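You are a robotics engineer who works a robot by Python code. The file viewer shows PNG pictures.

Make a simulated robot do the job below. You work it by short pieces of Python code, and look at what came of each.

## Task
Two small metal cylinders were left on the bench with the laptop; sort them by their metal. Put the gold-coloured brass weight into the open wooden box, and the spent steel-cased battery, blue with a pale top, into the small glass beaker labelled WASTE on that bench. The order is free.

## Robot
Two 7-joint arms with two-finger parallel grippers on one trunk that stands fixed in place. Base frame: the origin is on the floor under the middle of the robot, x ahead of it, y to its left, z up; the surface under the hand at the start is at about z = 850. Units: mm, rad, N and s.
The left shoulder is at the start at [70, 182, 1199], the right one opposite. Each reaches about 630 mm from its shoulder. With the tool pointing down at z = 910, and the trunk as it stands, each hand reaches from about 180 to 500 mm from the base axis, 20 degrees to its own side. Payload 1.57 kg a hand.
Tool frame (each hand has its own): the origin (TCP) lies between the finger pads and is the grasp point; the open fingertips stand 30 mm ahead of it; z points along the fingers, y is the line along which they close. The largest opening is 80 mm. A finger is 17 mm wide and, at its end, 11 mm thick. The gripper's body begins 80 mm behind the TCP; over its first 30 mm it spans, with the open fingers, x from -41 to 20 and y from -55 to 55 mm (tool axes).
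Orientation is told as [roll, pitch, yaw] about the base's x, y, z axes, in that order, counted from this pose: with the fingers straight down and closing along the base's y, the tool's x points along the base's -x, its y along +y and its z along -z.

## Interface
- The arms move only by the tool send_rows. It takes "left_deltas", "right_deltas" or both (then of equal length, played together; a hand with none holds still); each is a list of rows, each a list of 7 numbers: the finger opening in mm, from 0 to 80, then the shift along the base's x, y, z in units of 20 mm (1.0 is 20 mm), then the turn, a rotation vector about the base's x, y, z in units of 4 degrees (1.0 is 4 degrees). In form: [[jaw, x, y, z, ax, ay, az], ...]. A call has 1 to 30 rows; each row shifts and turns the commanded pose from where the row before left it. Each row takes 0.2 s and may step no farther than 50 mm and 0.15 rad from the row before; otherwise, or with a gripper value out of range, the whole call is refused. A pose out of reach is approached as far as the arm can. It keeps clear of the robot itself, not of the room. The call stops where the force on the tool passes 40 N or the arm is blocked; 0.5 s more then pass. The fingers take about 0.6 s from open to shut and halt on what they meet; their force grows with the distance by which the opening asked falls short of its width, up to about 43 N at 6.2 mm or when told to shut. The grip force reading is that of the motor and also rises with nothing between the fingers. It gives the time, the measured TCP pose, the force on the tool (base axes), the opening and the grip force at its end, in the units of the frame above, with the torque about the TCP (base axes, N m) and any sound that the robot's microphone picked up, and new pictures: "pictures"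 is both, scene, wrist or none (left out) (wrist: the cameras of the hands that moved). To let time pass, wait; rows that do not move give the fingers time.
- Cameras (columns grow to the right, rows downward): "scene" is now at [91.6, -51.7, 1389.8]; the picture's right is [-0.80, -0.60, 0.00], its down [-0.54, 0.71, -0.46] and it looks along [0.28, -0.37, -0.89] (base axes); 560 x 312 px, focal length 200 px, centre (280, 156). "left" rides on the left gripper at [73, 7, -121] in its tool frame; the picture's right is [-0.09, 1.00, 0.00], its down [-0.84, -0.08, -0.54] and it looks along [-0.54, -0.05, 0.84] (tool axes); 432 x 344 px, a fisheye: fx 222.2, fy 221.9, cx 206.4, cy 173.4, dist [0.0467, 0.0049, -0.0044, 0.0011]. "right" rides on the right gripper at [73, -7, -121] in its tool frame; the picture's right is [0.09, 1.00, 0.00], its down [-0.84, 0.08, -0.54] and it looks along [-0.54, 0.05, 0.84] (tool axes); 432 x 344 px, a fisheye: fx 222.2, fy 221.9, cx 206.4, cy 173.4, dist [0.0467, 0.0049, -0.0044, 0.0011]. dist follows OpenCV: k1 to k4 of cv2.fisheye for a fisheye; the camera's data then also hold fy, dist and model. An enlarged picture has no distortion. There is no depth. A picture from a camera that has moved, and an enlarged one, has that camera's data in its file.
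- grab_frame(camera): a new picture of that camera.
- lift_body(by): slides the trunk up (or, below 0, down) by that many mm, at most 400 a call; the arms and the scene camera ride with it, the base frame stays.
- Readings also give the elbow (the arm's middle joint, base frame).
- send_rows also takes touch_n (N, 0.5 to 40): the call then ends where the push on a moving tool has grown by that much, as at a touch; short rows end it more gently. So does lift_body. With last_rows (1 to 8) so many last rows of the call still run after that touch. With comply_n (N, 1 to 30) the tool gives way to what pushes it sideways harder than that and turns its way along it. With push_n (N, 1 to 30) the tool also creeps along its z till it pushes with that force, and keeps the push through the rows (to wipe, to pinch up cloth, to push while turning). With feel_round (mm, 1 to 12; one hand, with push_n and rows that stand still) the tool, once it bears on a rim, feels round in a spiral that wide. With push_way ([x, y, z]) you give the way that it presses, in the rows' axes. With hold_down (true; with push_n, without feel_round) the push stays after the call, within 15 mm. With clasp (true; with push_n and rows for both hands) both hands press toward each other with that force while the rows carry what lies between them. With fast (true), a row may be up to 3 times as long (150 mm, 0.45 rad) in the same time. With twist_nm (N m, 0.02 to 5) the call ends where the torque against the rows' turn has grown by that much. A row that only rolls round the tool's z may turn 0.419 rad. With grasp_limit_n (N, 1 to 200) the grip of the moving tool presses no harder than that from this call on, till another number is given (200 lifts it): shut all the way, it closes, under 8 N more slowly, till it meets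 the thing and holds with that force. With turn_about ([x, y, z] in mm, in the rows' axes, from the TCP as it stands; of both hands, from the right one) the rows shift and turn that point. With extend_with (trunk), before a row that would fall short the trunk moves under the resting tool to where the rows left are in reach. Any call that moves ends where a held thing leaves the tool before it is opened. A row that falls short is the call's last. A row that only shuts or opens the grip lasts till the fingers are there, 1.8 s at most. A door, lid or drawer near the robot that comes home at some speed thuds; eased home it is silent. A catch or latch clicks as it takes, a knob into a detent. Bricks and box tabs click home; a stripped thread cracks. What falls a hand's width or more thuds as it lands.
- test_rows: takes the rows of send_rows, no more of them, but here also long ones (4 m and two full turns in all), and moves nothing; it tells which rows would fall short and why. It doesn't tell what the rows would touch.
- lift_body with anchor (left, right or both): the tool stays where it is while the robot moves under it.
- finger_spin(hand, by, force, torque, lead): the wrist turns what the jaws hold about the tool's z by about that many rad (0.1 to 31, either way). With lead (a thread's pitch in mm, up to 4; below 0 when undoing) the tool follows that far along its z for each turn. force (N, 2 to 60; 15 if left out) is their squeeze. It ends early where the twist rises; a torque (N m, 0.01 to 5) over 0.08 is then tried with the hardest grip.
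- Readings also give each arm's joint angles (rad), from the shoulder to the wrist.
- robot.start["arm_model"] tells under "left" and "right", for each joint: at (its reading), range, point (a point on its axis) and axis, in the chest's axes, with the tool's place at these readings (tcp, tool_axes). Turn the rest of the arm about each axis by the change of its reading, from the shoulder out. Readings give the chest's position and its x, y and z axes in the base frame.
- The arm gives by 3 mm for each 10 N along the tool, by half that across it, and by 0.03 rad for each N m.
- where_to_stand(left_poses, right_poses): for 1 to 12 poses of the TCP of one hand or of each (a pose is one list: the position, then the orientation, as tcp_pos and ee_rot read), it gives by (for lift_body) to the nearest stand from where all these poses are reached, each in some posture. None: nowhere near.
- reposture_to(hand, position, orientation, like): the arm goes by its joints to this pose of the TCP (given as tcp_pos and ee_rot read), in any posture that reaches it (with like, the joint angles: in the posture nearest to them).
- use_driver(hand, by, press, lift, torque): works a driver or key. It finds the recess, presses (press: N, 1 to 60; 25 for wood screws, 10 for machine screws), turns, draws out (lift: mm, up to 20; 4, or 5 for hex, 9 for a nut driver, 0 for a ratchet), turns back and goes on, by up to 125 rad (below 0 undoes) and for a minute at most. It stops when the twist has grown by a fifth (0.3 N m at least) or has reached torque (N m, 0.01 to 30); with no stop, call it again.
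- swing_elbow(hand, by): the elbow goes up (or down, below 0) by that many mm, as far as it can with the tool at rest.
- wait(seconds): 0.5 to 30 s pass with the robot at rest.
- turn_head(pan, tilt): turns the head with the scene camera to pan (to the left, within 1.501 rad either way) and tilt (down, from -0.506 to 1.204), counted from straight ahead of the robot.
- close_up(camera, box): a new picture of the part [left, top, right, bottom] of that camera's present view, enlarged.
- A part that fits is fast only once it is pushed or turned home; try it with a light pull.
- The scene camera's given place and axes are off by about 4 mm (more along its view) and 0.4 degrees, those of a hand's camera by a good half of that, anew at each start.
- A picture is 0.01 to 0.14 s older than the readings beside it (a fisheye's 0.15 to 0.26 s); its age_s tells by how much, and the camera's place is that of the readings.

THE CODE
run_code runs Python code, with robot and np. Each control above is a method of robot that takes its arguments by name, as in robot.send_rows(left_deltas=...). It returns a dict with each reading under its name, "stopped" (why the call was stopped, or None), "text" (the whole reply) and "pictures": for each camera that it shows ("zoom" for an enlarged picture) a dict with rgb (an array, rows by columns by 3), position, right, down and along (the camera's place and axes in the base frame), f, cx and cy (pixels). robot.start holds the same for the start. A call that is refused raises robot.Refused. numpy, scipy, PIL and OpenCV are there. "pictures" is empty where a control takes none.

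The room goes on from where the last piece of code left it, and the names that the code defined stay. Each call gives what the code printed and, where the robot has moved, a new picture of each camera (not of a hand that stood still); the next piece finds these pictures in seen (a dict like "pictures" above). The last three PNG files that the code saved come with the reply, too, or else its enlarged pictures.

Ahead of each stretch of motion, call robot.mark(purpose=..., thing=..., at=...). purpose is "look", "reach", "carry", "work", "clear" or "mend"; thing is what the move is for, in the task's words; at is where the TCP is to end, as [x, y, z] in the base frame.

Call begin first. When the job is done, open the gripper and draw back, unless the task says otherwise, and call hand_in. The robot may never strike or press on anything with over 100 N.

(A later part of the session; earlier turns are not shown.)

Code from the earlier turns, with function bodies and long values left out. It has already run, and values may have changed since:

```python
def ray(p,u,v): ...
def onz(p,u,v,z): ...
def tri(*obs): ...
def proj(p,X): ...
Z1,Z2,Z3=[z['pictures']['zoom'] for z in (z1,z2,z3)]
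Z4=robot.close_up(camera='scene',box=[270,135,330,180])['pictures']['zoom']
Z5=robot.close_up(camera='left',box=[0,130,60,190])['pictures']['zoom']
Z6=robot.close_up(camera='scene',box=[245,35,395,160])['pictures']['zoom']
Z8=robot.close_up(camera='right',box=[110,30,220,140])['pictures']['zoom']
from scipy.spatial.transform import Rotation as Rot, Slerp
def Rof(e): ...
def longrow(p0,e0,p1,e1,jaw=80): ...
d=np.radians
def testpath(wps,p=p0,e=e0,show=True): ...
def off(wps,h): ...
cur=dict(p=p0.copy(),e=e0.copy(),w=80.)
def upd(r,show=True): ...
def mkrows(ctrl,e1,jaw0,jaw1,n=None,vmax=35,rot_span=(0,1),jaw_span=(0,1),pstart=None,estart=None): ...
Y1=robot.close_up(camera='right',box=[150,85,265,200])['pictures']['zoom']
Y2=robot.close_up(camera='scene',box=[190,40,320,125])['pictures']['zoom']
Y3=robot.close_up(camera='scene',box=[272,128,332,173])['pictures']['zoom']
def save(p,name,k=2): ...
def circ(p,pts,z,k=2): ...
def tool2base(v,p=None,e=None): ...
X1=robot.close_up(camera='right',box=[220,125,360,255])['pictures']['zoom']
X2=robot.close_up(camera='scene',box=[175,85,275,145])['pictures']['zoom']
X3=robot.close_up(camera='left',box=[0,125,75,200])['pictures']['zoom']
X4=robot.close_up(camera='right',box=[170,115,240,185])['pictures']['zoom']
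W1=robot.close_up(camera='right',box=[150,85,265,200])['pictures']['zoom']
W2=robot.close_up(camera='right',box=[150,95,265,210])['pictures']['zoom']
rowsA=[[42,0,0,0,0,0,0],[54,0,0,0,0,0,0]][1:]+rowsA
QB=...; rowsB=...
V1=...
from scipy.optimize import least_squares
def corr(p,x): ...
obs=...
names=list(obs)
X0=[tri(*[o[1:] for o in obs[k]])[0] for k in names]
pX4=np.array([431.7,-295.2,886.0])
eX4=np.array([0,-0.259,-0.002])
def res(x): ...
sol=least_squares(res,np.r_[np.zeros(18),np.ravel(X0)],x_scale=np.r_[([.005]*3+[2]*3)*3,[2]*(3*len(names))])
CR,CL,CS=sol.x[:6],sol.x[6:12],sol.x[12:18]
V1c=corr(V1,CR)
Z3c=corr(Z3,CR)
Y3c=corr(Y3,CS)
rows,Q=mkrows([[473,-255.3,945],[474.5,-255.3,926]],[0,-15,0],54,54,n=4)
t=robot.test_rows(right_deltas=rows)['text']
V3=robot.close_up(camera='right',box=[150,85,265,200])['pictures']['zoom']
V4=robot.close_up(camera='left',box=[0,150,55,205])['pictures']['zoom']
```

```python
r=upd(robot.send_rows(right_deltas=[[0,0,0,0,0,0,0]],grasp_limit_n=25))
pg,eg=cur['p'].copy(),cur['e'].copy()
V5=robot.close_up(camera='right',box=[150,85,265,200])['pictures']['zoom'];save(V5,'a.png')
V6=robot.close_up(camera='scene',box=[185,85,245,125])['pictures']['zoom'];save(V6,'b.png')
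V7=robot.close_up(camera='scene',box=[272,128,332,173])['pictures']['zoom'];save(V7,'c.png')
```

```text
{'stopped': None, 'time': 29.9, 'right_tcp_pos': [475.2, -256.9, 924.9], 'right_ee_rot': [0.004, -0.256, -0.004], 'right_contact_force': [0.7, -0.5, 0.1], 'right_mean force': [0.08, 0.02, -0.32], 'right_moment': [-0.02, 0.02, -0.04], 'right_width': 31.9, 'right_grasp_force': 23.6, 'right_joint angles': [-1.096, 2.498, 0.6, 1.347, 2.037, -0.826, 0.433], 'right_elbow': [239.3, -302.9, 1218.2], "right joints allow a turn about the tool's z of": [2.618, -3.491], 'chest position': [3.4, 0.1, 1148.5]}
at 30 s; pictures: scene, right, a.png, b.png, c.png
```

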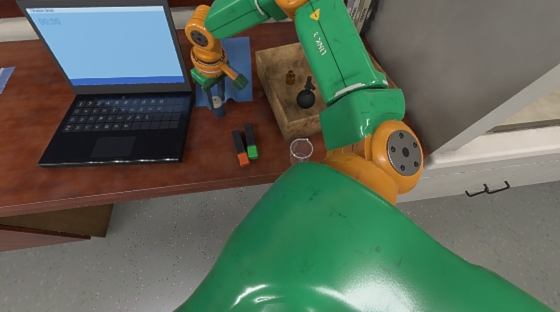

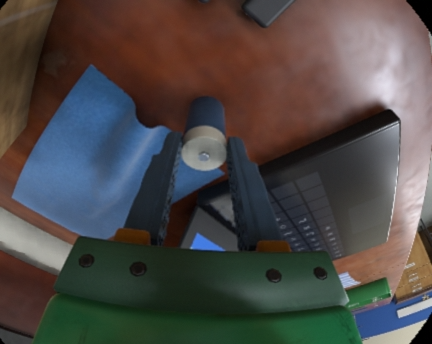

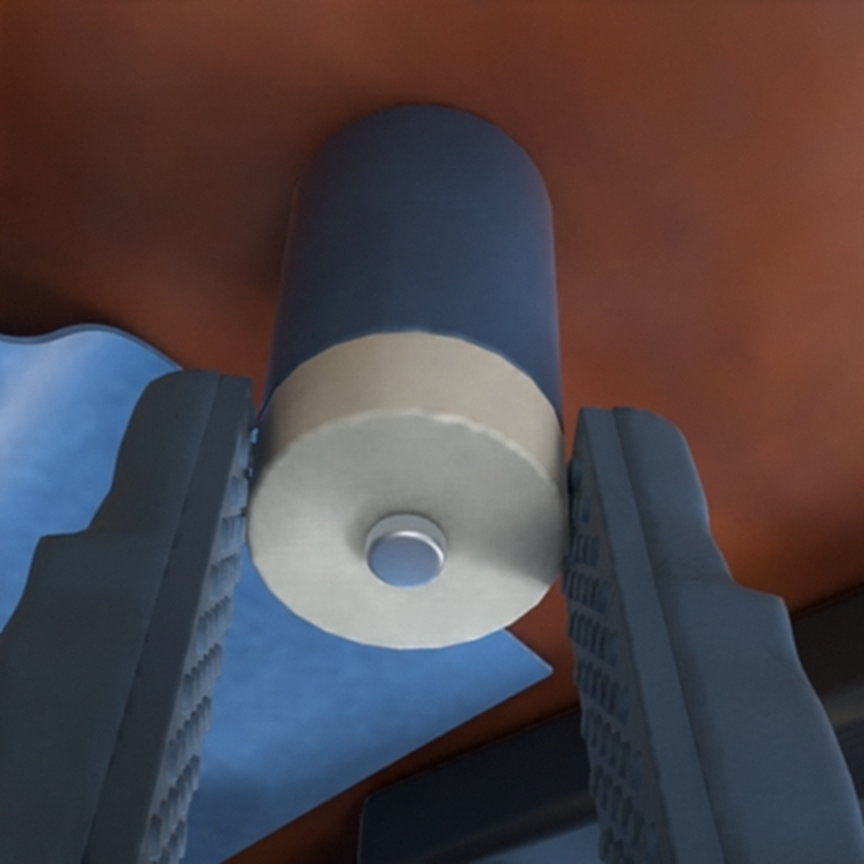

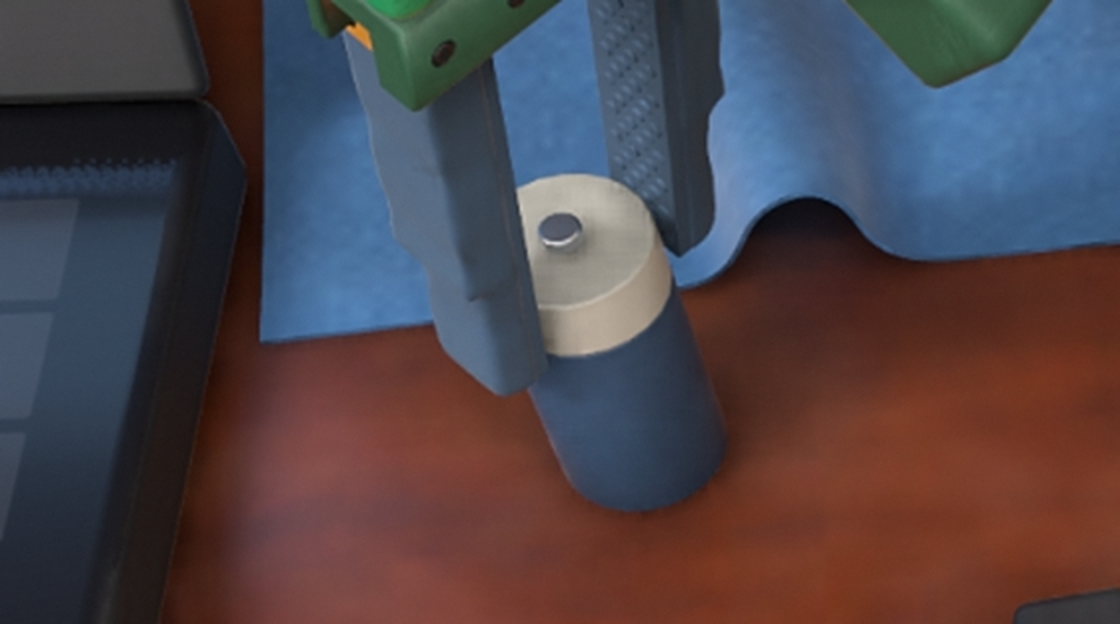

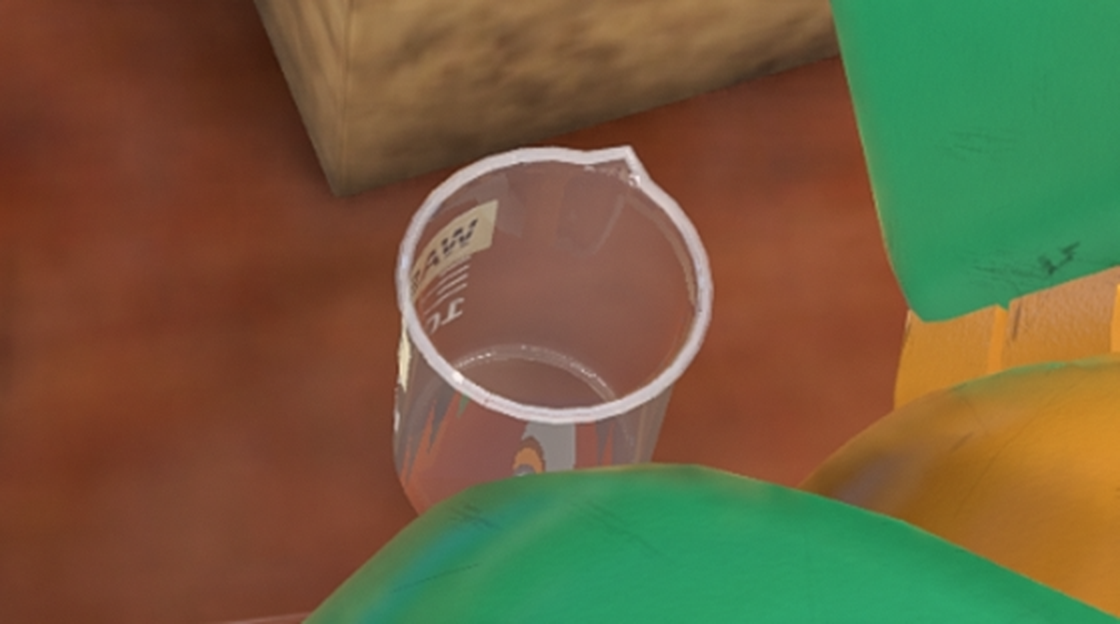

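```python
for yaw in (70,80):
    ya=d(yaw);tgt=np.array([195-6*np.cos(ya),-270.5-6*np.sin(ya),1012])
    rows,Q=mkrows([[465,-256,1050],[340,-235,1040],[200,-255,1060],tgt],[0,-15,yaw],0,0,vmax=30,rot_span=(0.1,0.92))
    print(len(rows),robot.test_rows(right_deltas=rows+[[0,0,0,-1,0,0,0]]*3)['text'])
print(Q)
```

```text
18 every row is in reach
20 every row is in reach
[[ 475.2 -256.9  924.9]
 [ 475.  -256.9  927.5]
 [ 474.1 -256.8  934.8]
 [ 471.9 -256.5  946.2]
 [ 467.4 -255.9  960.9]
 [ 459.3 -254.9  977.4]
 [ 446.2 -253.5  994.1]
 [ 428.2 -251.9 1008.7]
 [ 406.3 -250.4 1020.5]
 [ 381.8 -249.4 1029.2]
 [ 356.  -249.  1035.3]
 [ 329.8 -249.4 1039.3]
 [ 303.9 -250.5 1041.5]
 [ 279.  -252.5 1042.1]
 [ 255.9 -255.2 1041.2]
 [ 235.1 -258.8 1038.6]
 [ 217.6 -263.  1034.3]
 [ 204.5 -267.8 1028. ]
 [ 197.  -272.3 1020.4]
 [ 194.4 -275.4 1014.3]
 [ 194.  -276.4 1012. ]]
at 30 s; pictures: scene
```

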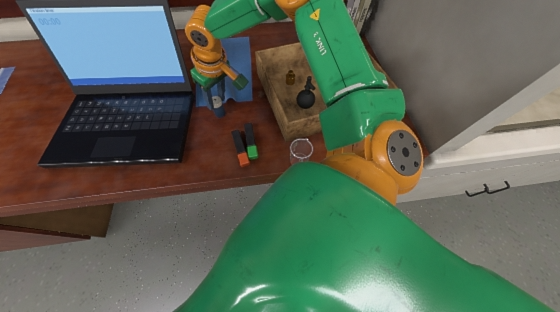

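```python
robot.mark(purpose='carry',thing='battery into the WASTE beaker',at=[194,-276.4,953])
r=upd(robot.send_rows(right_deltas=rows))
U1=robot.close_up(camera='right',box=[140,50,275,185])['pictures']['zoom'];save(U1,'a.png')
U2=robot.close_up(camera='scene',box=[262,115,352,175])['pictures']['zoom'];save(U2,'b.png')
```

```text
{'stopped': None, 'time': 34.4, 'right_tcp_pos': [191.9, -275.8, 1012.8], 'right_ee_rot': [-0.003, -0.265, 1.399], 'right_contact_force': [-0.3, -0.8, -1.7], 'right_moment': [0.01, 0.01, 0.01], 'right_width': 31.9, 'right_grasp_force': 23.2, 'right_joint angles': [-0.73, 1.159, 1.356, 2.396, 2.018, -1.998, -0.764], 'right_elbow': [29.3, -392.1, 1097.2], "right joints allow a turn about the tool's z of": [3.84, -2.269], 'chest position': [2.3, -0.9, 1149.0]}
at 34 s; pictures: scene, right, a.png, b.png
```

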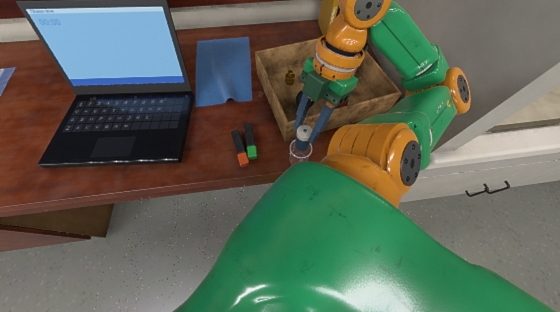

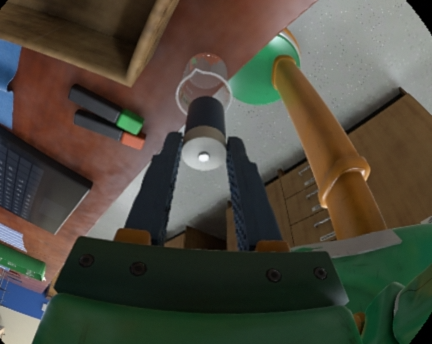

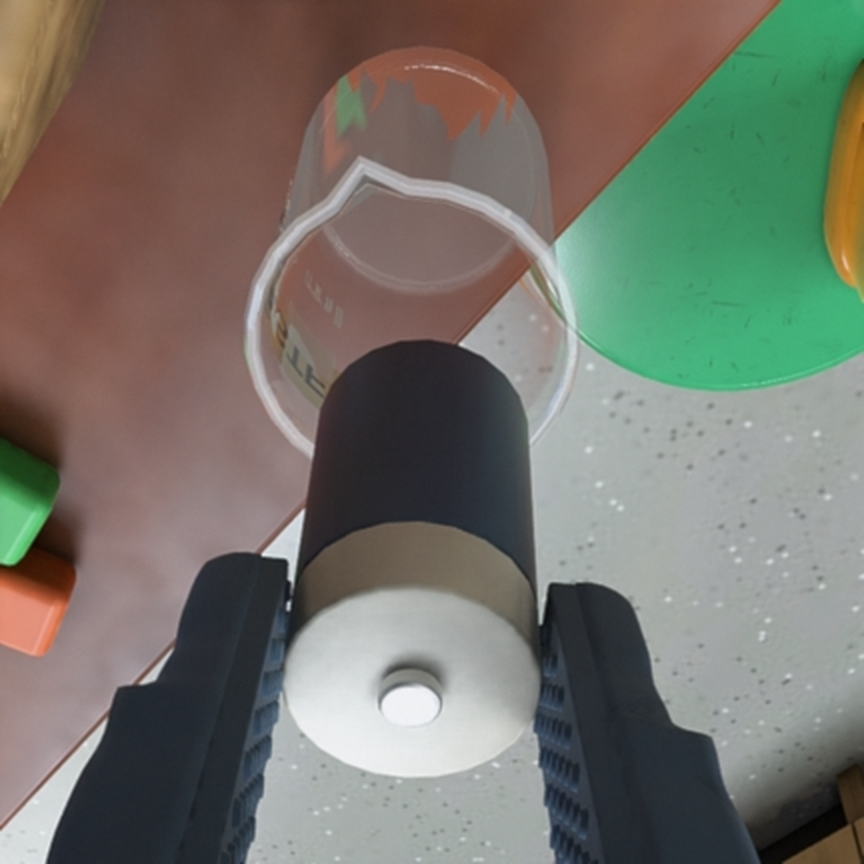

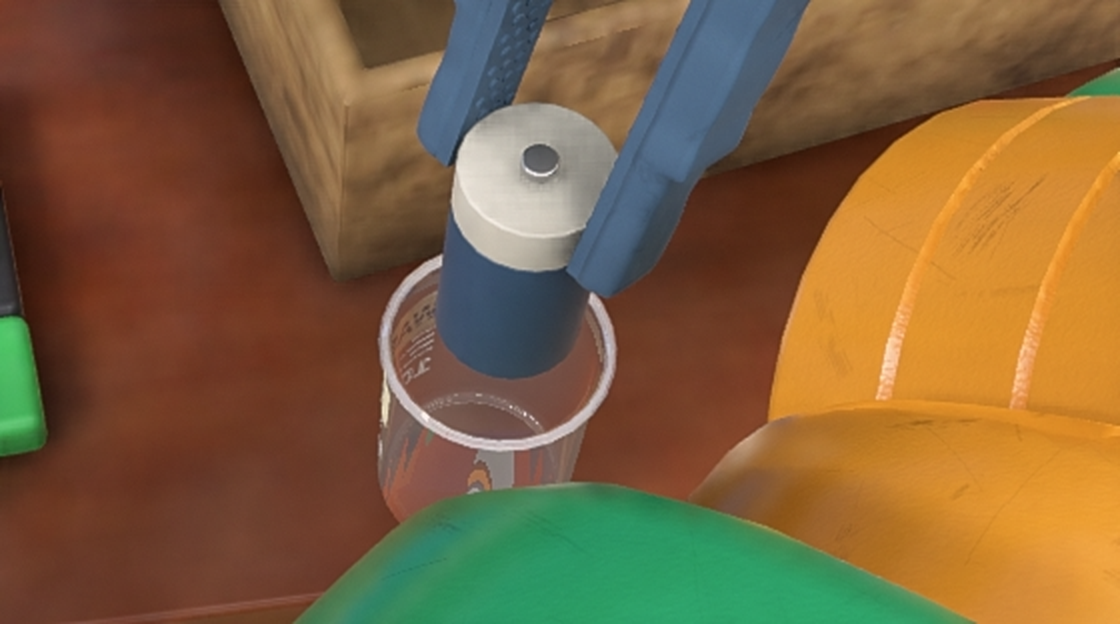

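```python
U1c,U2c=corr(U1,CR),corr(U2,CS)
print('spout',tri((U1c,360/2,156/2),(Z3c,142,242),(Y3c,313,74)))
for z in (917,920,923):
    print(z,circ(U1c,[(245,330),(265,255),(470,188),(545,245),(579,340),(555,420),(270,420),(300,455)],z),circ(U2c,[(379,340),(400,285),(617,345),(590,415),(510,450),(420,420)],z))
print('nub',tri((U1c,410/2,704/2),(U2c,540/2,159/2)))
zb=cur['p'][2]-75.5
print('bottom',circ(U2c,[(438,320),(465,365),(510,378),(555,365),(575,340)],zb),circ(U1c,[(322,400),(360,358),(420,340),(490,362),(525,410)],zb))
print('top',circ(U1c,[(286,675),(320,615),(410,586),(500,612),(539,680),(500,752),(410,777),(320,745)],zb+57))
```

```text
spout (array([ 200. , -302.2,  916.1]), [0.9, 1.0, 0.6])
917 (array([ 194.7, -272. ]), np.float64(55.2)) (array([ 195.1, -271.5]), np.float64(55.5))
920 (array([ 194.4, -273.6]), np.float64(54.4)) (array([ 194.3, -269.9]), np.float64(55.1))
923 (array([ 194.2, -275.2]), np.float64(53.5)) (array([ 193.6, -268.3]), np.float64(54.7))
nub (array([ 192.3, -268.9,  997.2]), [0.4, 0.4])
bottom (array([ 192.3, -267.8]), np.float64(31.6)) (array([ 192.4, -268.2]), np.float64(33.2))
top (array([ 191.8, -268.9]), np.float64(32.2))
at 34 s; pictures: none, as the robot has not moved
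```

```python
robot.mark(purpose='carry',thing='battery into the WASTE beaker',at=[194.4,-278.8,952.5])
dz=[5]*10+[4,3,2,1.3]
rows=[[0,(2.4/3/20 if i<3 else 0),(-3.0/3/20 if i<3 else 0),-x/20,0,0,0] for i,x in enumerate(dz)]
t=robot.test_rows(right_deltas=rows)['text'];print(t)
if t.startswith('every'):
    r=upd(robot.send_rows(right_deltas=rows,touch_n=2.5))
    U3=robot.close_up(camera='right',box=[140,70,275,205])['pictures']['zoom'];save(U3,'a.png')
    U4=robot.close_up(camera='scene',box=[262,120,352,180])['pictures']['zoom'];save(U4,'b.png')
```

```text
every row is in reach
{'stopped': None, 'time': 37.5, 'right_tcp_pos': [196.9, -279.8, 952.3], 'right_ee_rot': [-0.001, -0.266, 1.398], 'right_contact_force': [0.4, 0.5, -0.5], 'right_moment': [-0.01, 0.03, 0.0], 'right_width': 31.9, 'right_grasp_force': 23.1, 'right_joint angles': [-0.803, 1.005, 1.114, 2.429, 1.712, -1.852, -0.949], 'right_elbow': [6.3, -376.9, 1073.4], "right joints allow a turn about the tool's z of": [3.84, -2.094], 'chest position': [2.2, -1.0, 1149.0]}
at 38 s; pictures: scene, right, a.png, b.png
```

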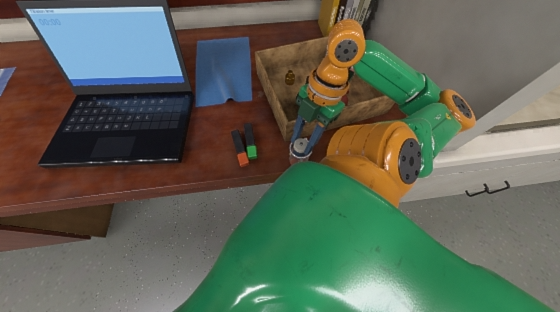

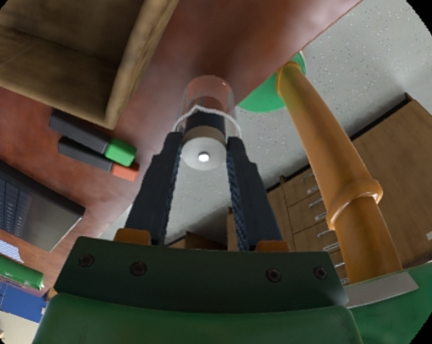

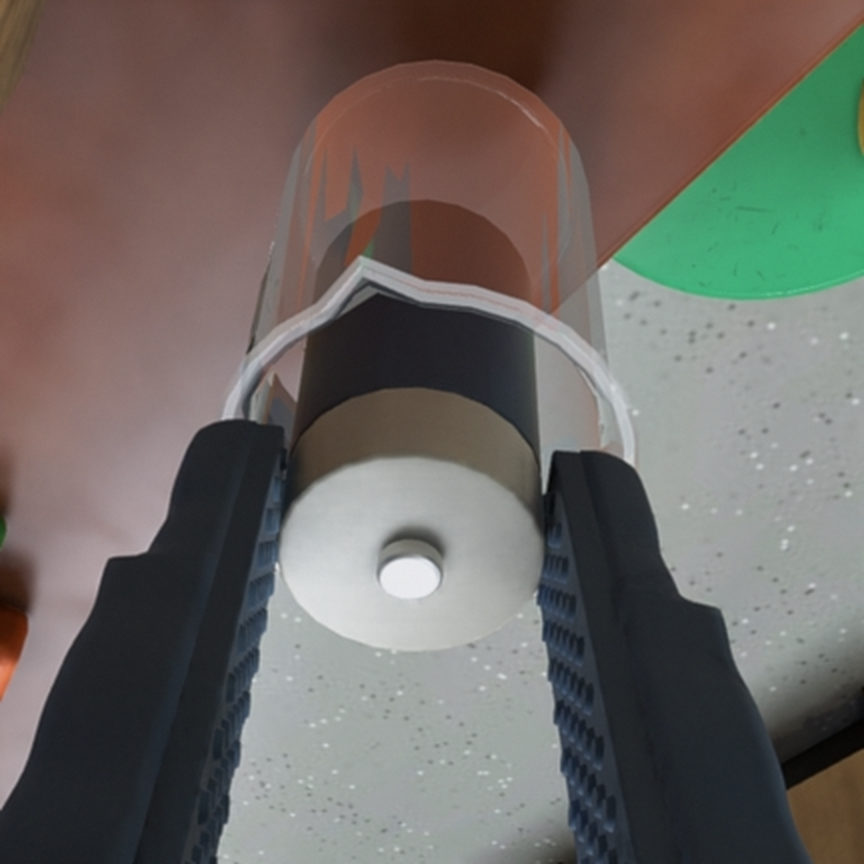

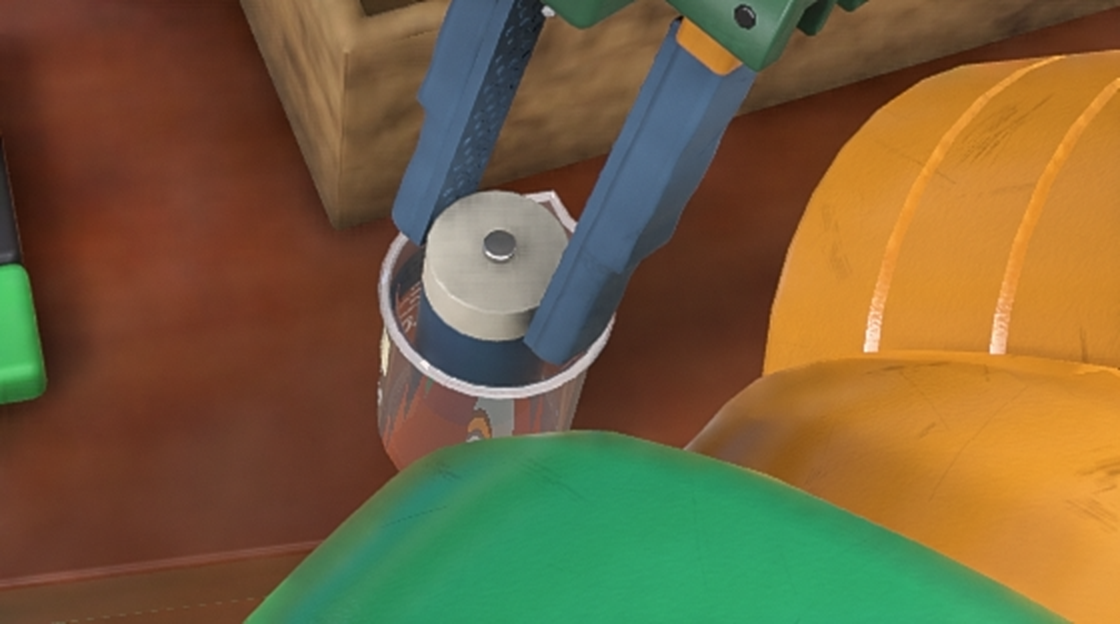

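```python
robot.mark(purpose='clear',thing='battery',at=[197,-280,952])
r=upd(robot.send_rows(right_deltas=[[30,0,0,0,0,0,0],[34,0,0,0,0,0,0],[42,0,0,0,0,0,0]]))
print([l for l in r['text'].split('\n') if not l.startswith(('left','right'))])
U5=robot.close_up(camera='right',box=[140,60,275,195])['pictures']['zoom'];save(U5,'a.png')
U6=robot.close_up(camera='scene',box=[262,120,352,180])['pictures']['zoom'];save(U6,'b.png')
```

```text
{'stopped': None, 'time': 38.9, 'right_tcp_pos': [194.7, -279.2, 952.4], 'right_ee_rot': [0.001, -0.267, 1.397], 'right_contact_force': [0.0, -0.1, 0.3], 'right_mean force': [-0.11, -0.05, -0.44], 'right_moment': [-0.02, -0.01, -0.02], 'right_width': 41.8, 'right_grasp_force': 0.1, 'right_joint angles': [-0.805, 1.005, 1.115, 2.426, 1.714, -1.855, -0.949], 'right_elbow': [6.3, -376.9, 1073.4], "right joints allow a turn about the tool's z of": [3.84, -2.094], 'chest position': [2.0, -0.8, 1149.0]}
['time: 38.9', 'trunk travel left (down, up): [-786.0, 154.0]', 'chest position: [2.0, -0.8, 1149.0]', 'chest axes: [[1.0, 0.0, -0.0013], [0.0, 1.0, 0.0004], [0.0013, -0.0004, 1.0]]', 'head pan, tilt: [-0.923, 1.087]']
at 39 s; pictures: scene, right, a.png, b.png
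```

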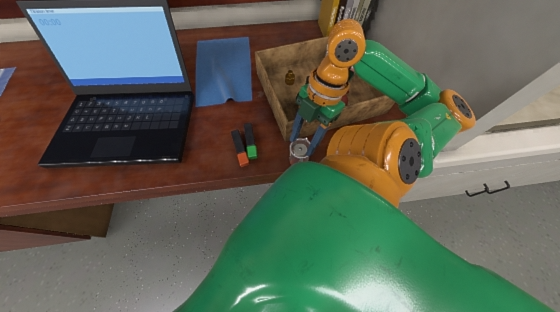

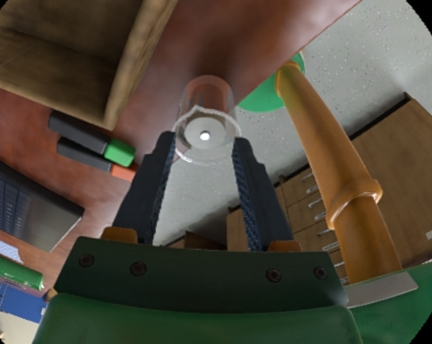

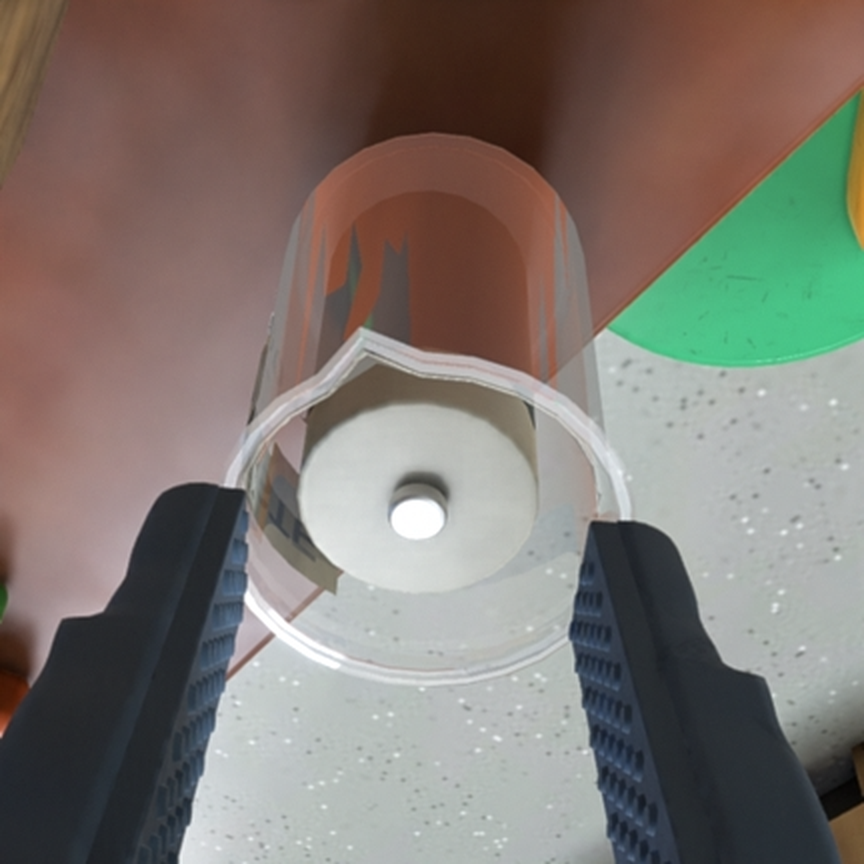

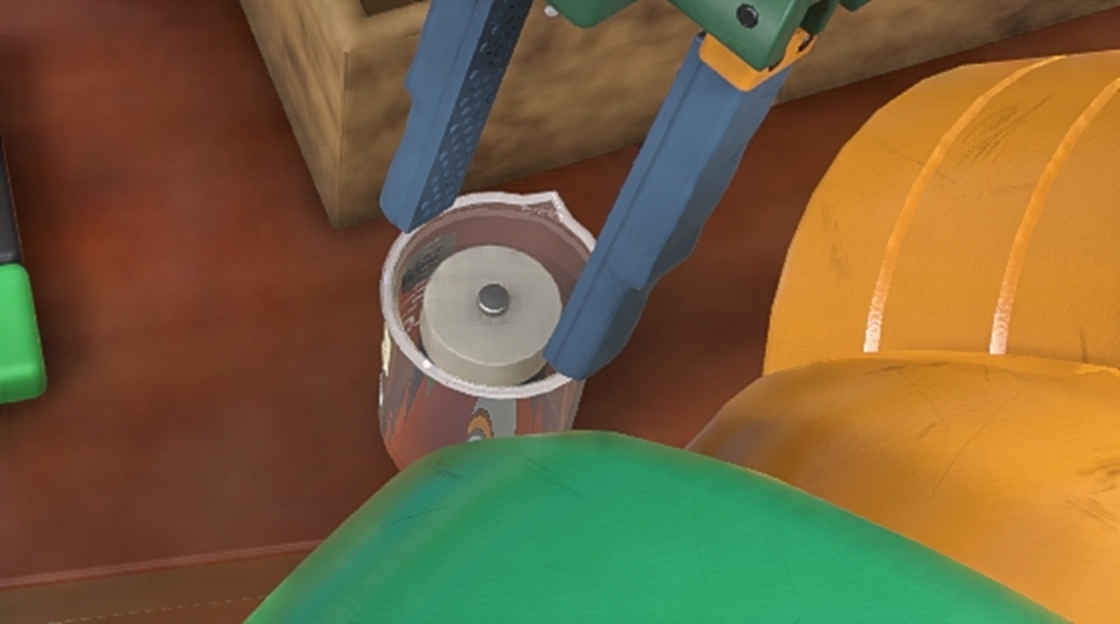

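```python
robot.mark(purpose='clear',thing='battery',at=[260,-265,1100])
rows,Q=mkrows([[197,-279,1040],[260,-265,1100]],[0,-15,60],42,80,jaw_span=(0.3,1),rot_span=(0.3,1))
t=robot.test_rows(right_deltas=rows)['text'];print(t)
if t.startswith('every'):
    r=upd(robot.send_rows(right_deltas=rows))
    F=robot.close_up(camera='scene',box=[170,30,400,180])['pictures']['zoom'];save(F,'a.png')
```

```text
every row is in reach
{'stopped': None, 'time': 41.0, 'right_tcp_pos': [261.2, -263.5, 1100.9], 'right_ee_rot': [0.004, -0.262, 1.048], 'right_contact_force': [0.9, -0.3, 0.0], 'right_moment': [0.05, -0.03, -0.02], 'right_width': 78.1, 'right_grasp_force': 0.1, 'right_joint angles': [-0.602, 1.656, 1.349, 2.042, 2.136, -1.93, -0.307], 'right_elbow': [99.5, -398.4, 1179.1], "right joints allow a turn about the tool's z of": [3.316, -2.618], 'chest position': [2.5, -0.8, 1149.0]}
at 41 s; pictures: scene, right, a.png
```

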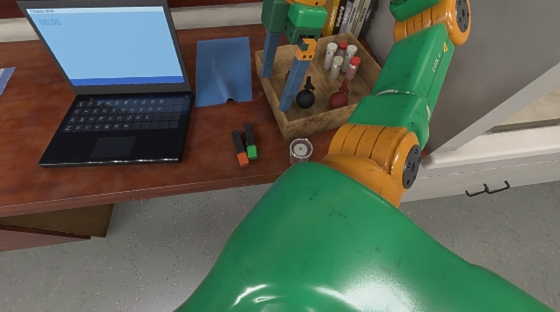

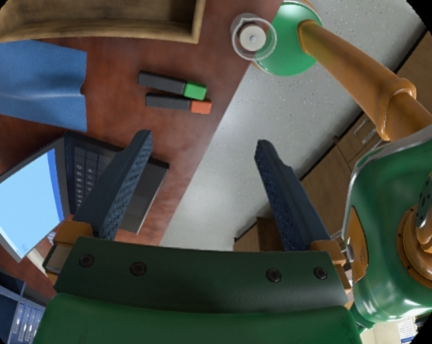

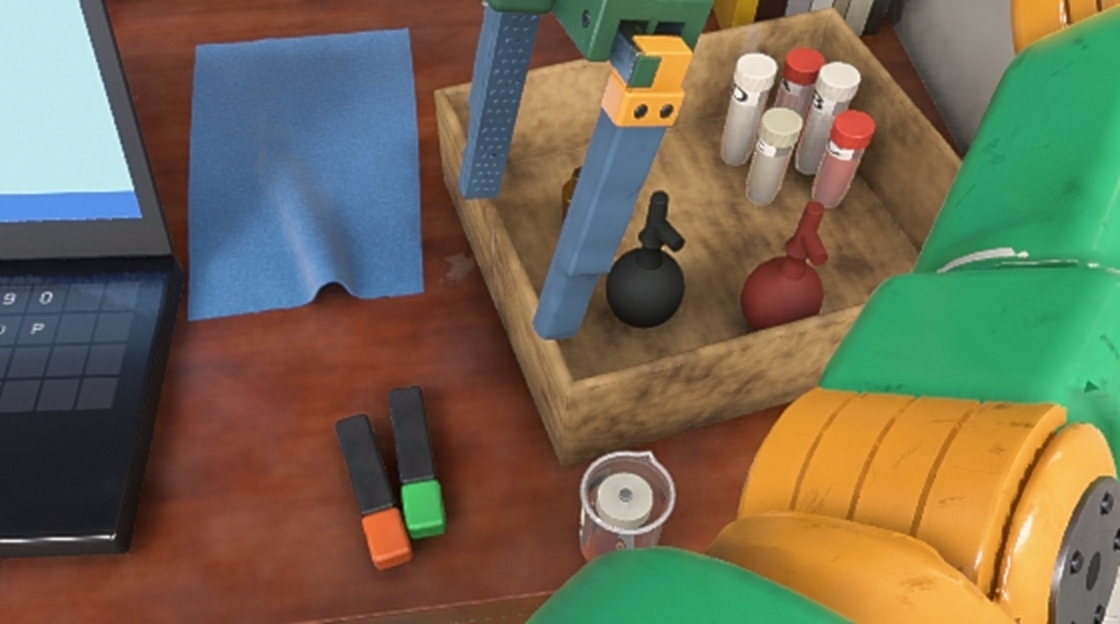

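Request:
hand_in()

```text
Handed in.
```

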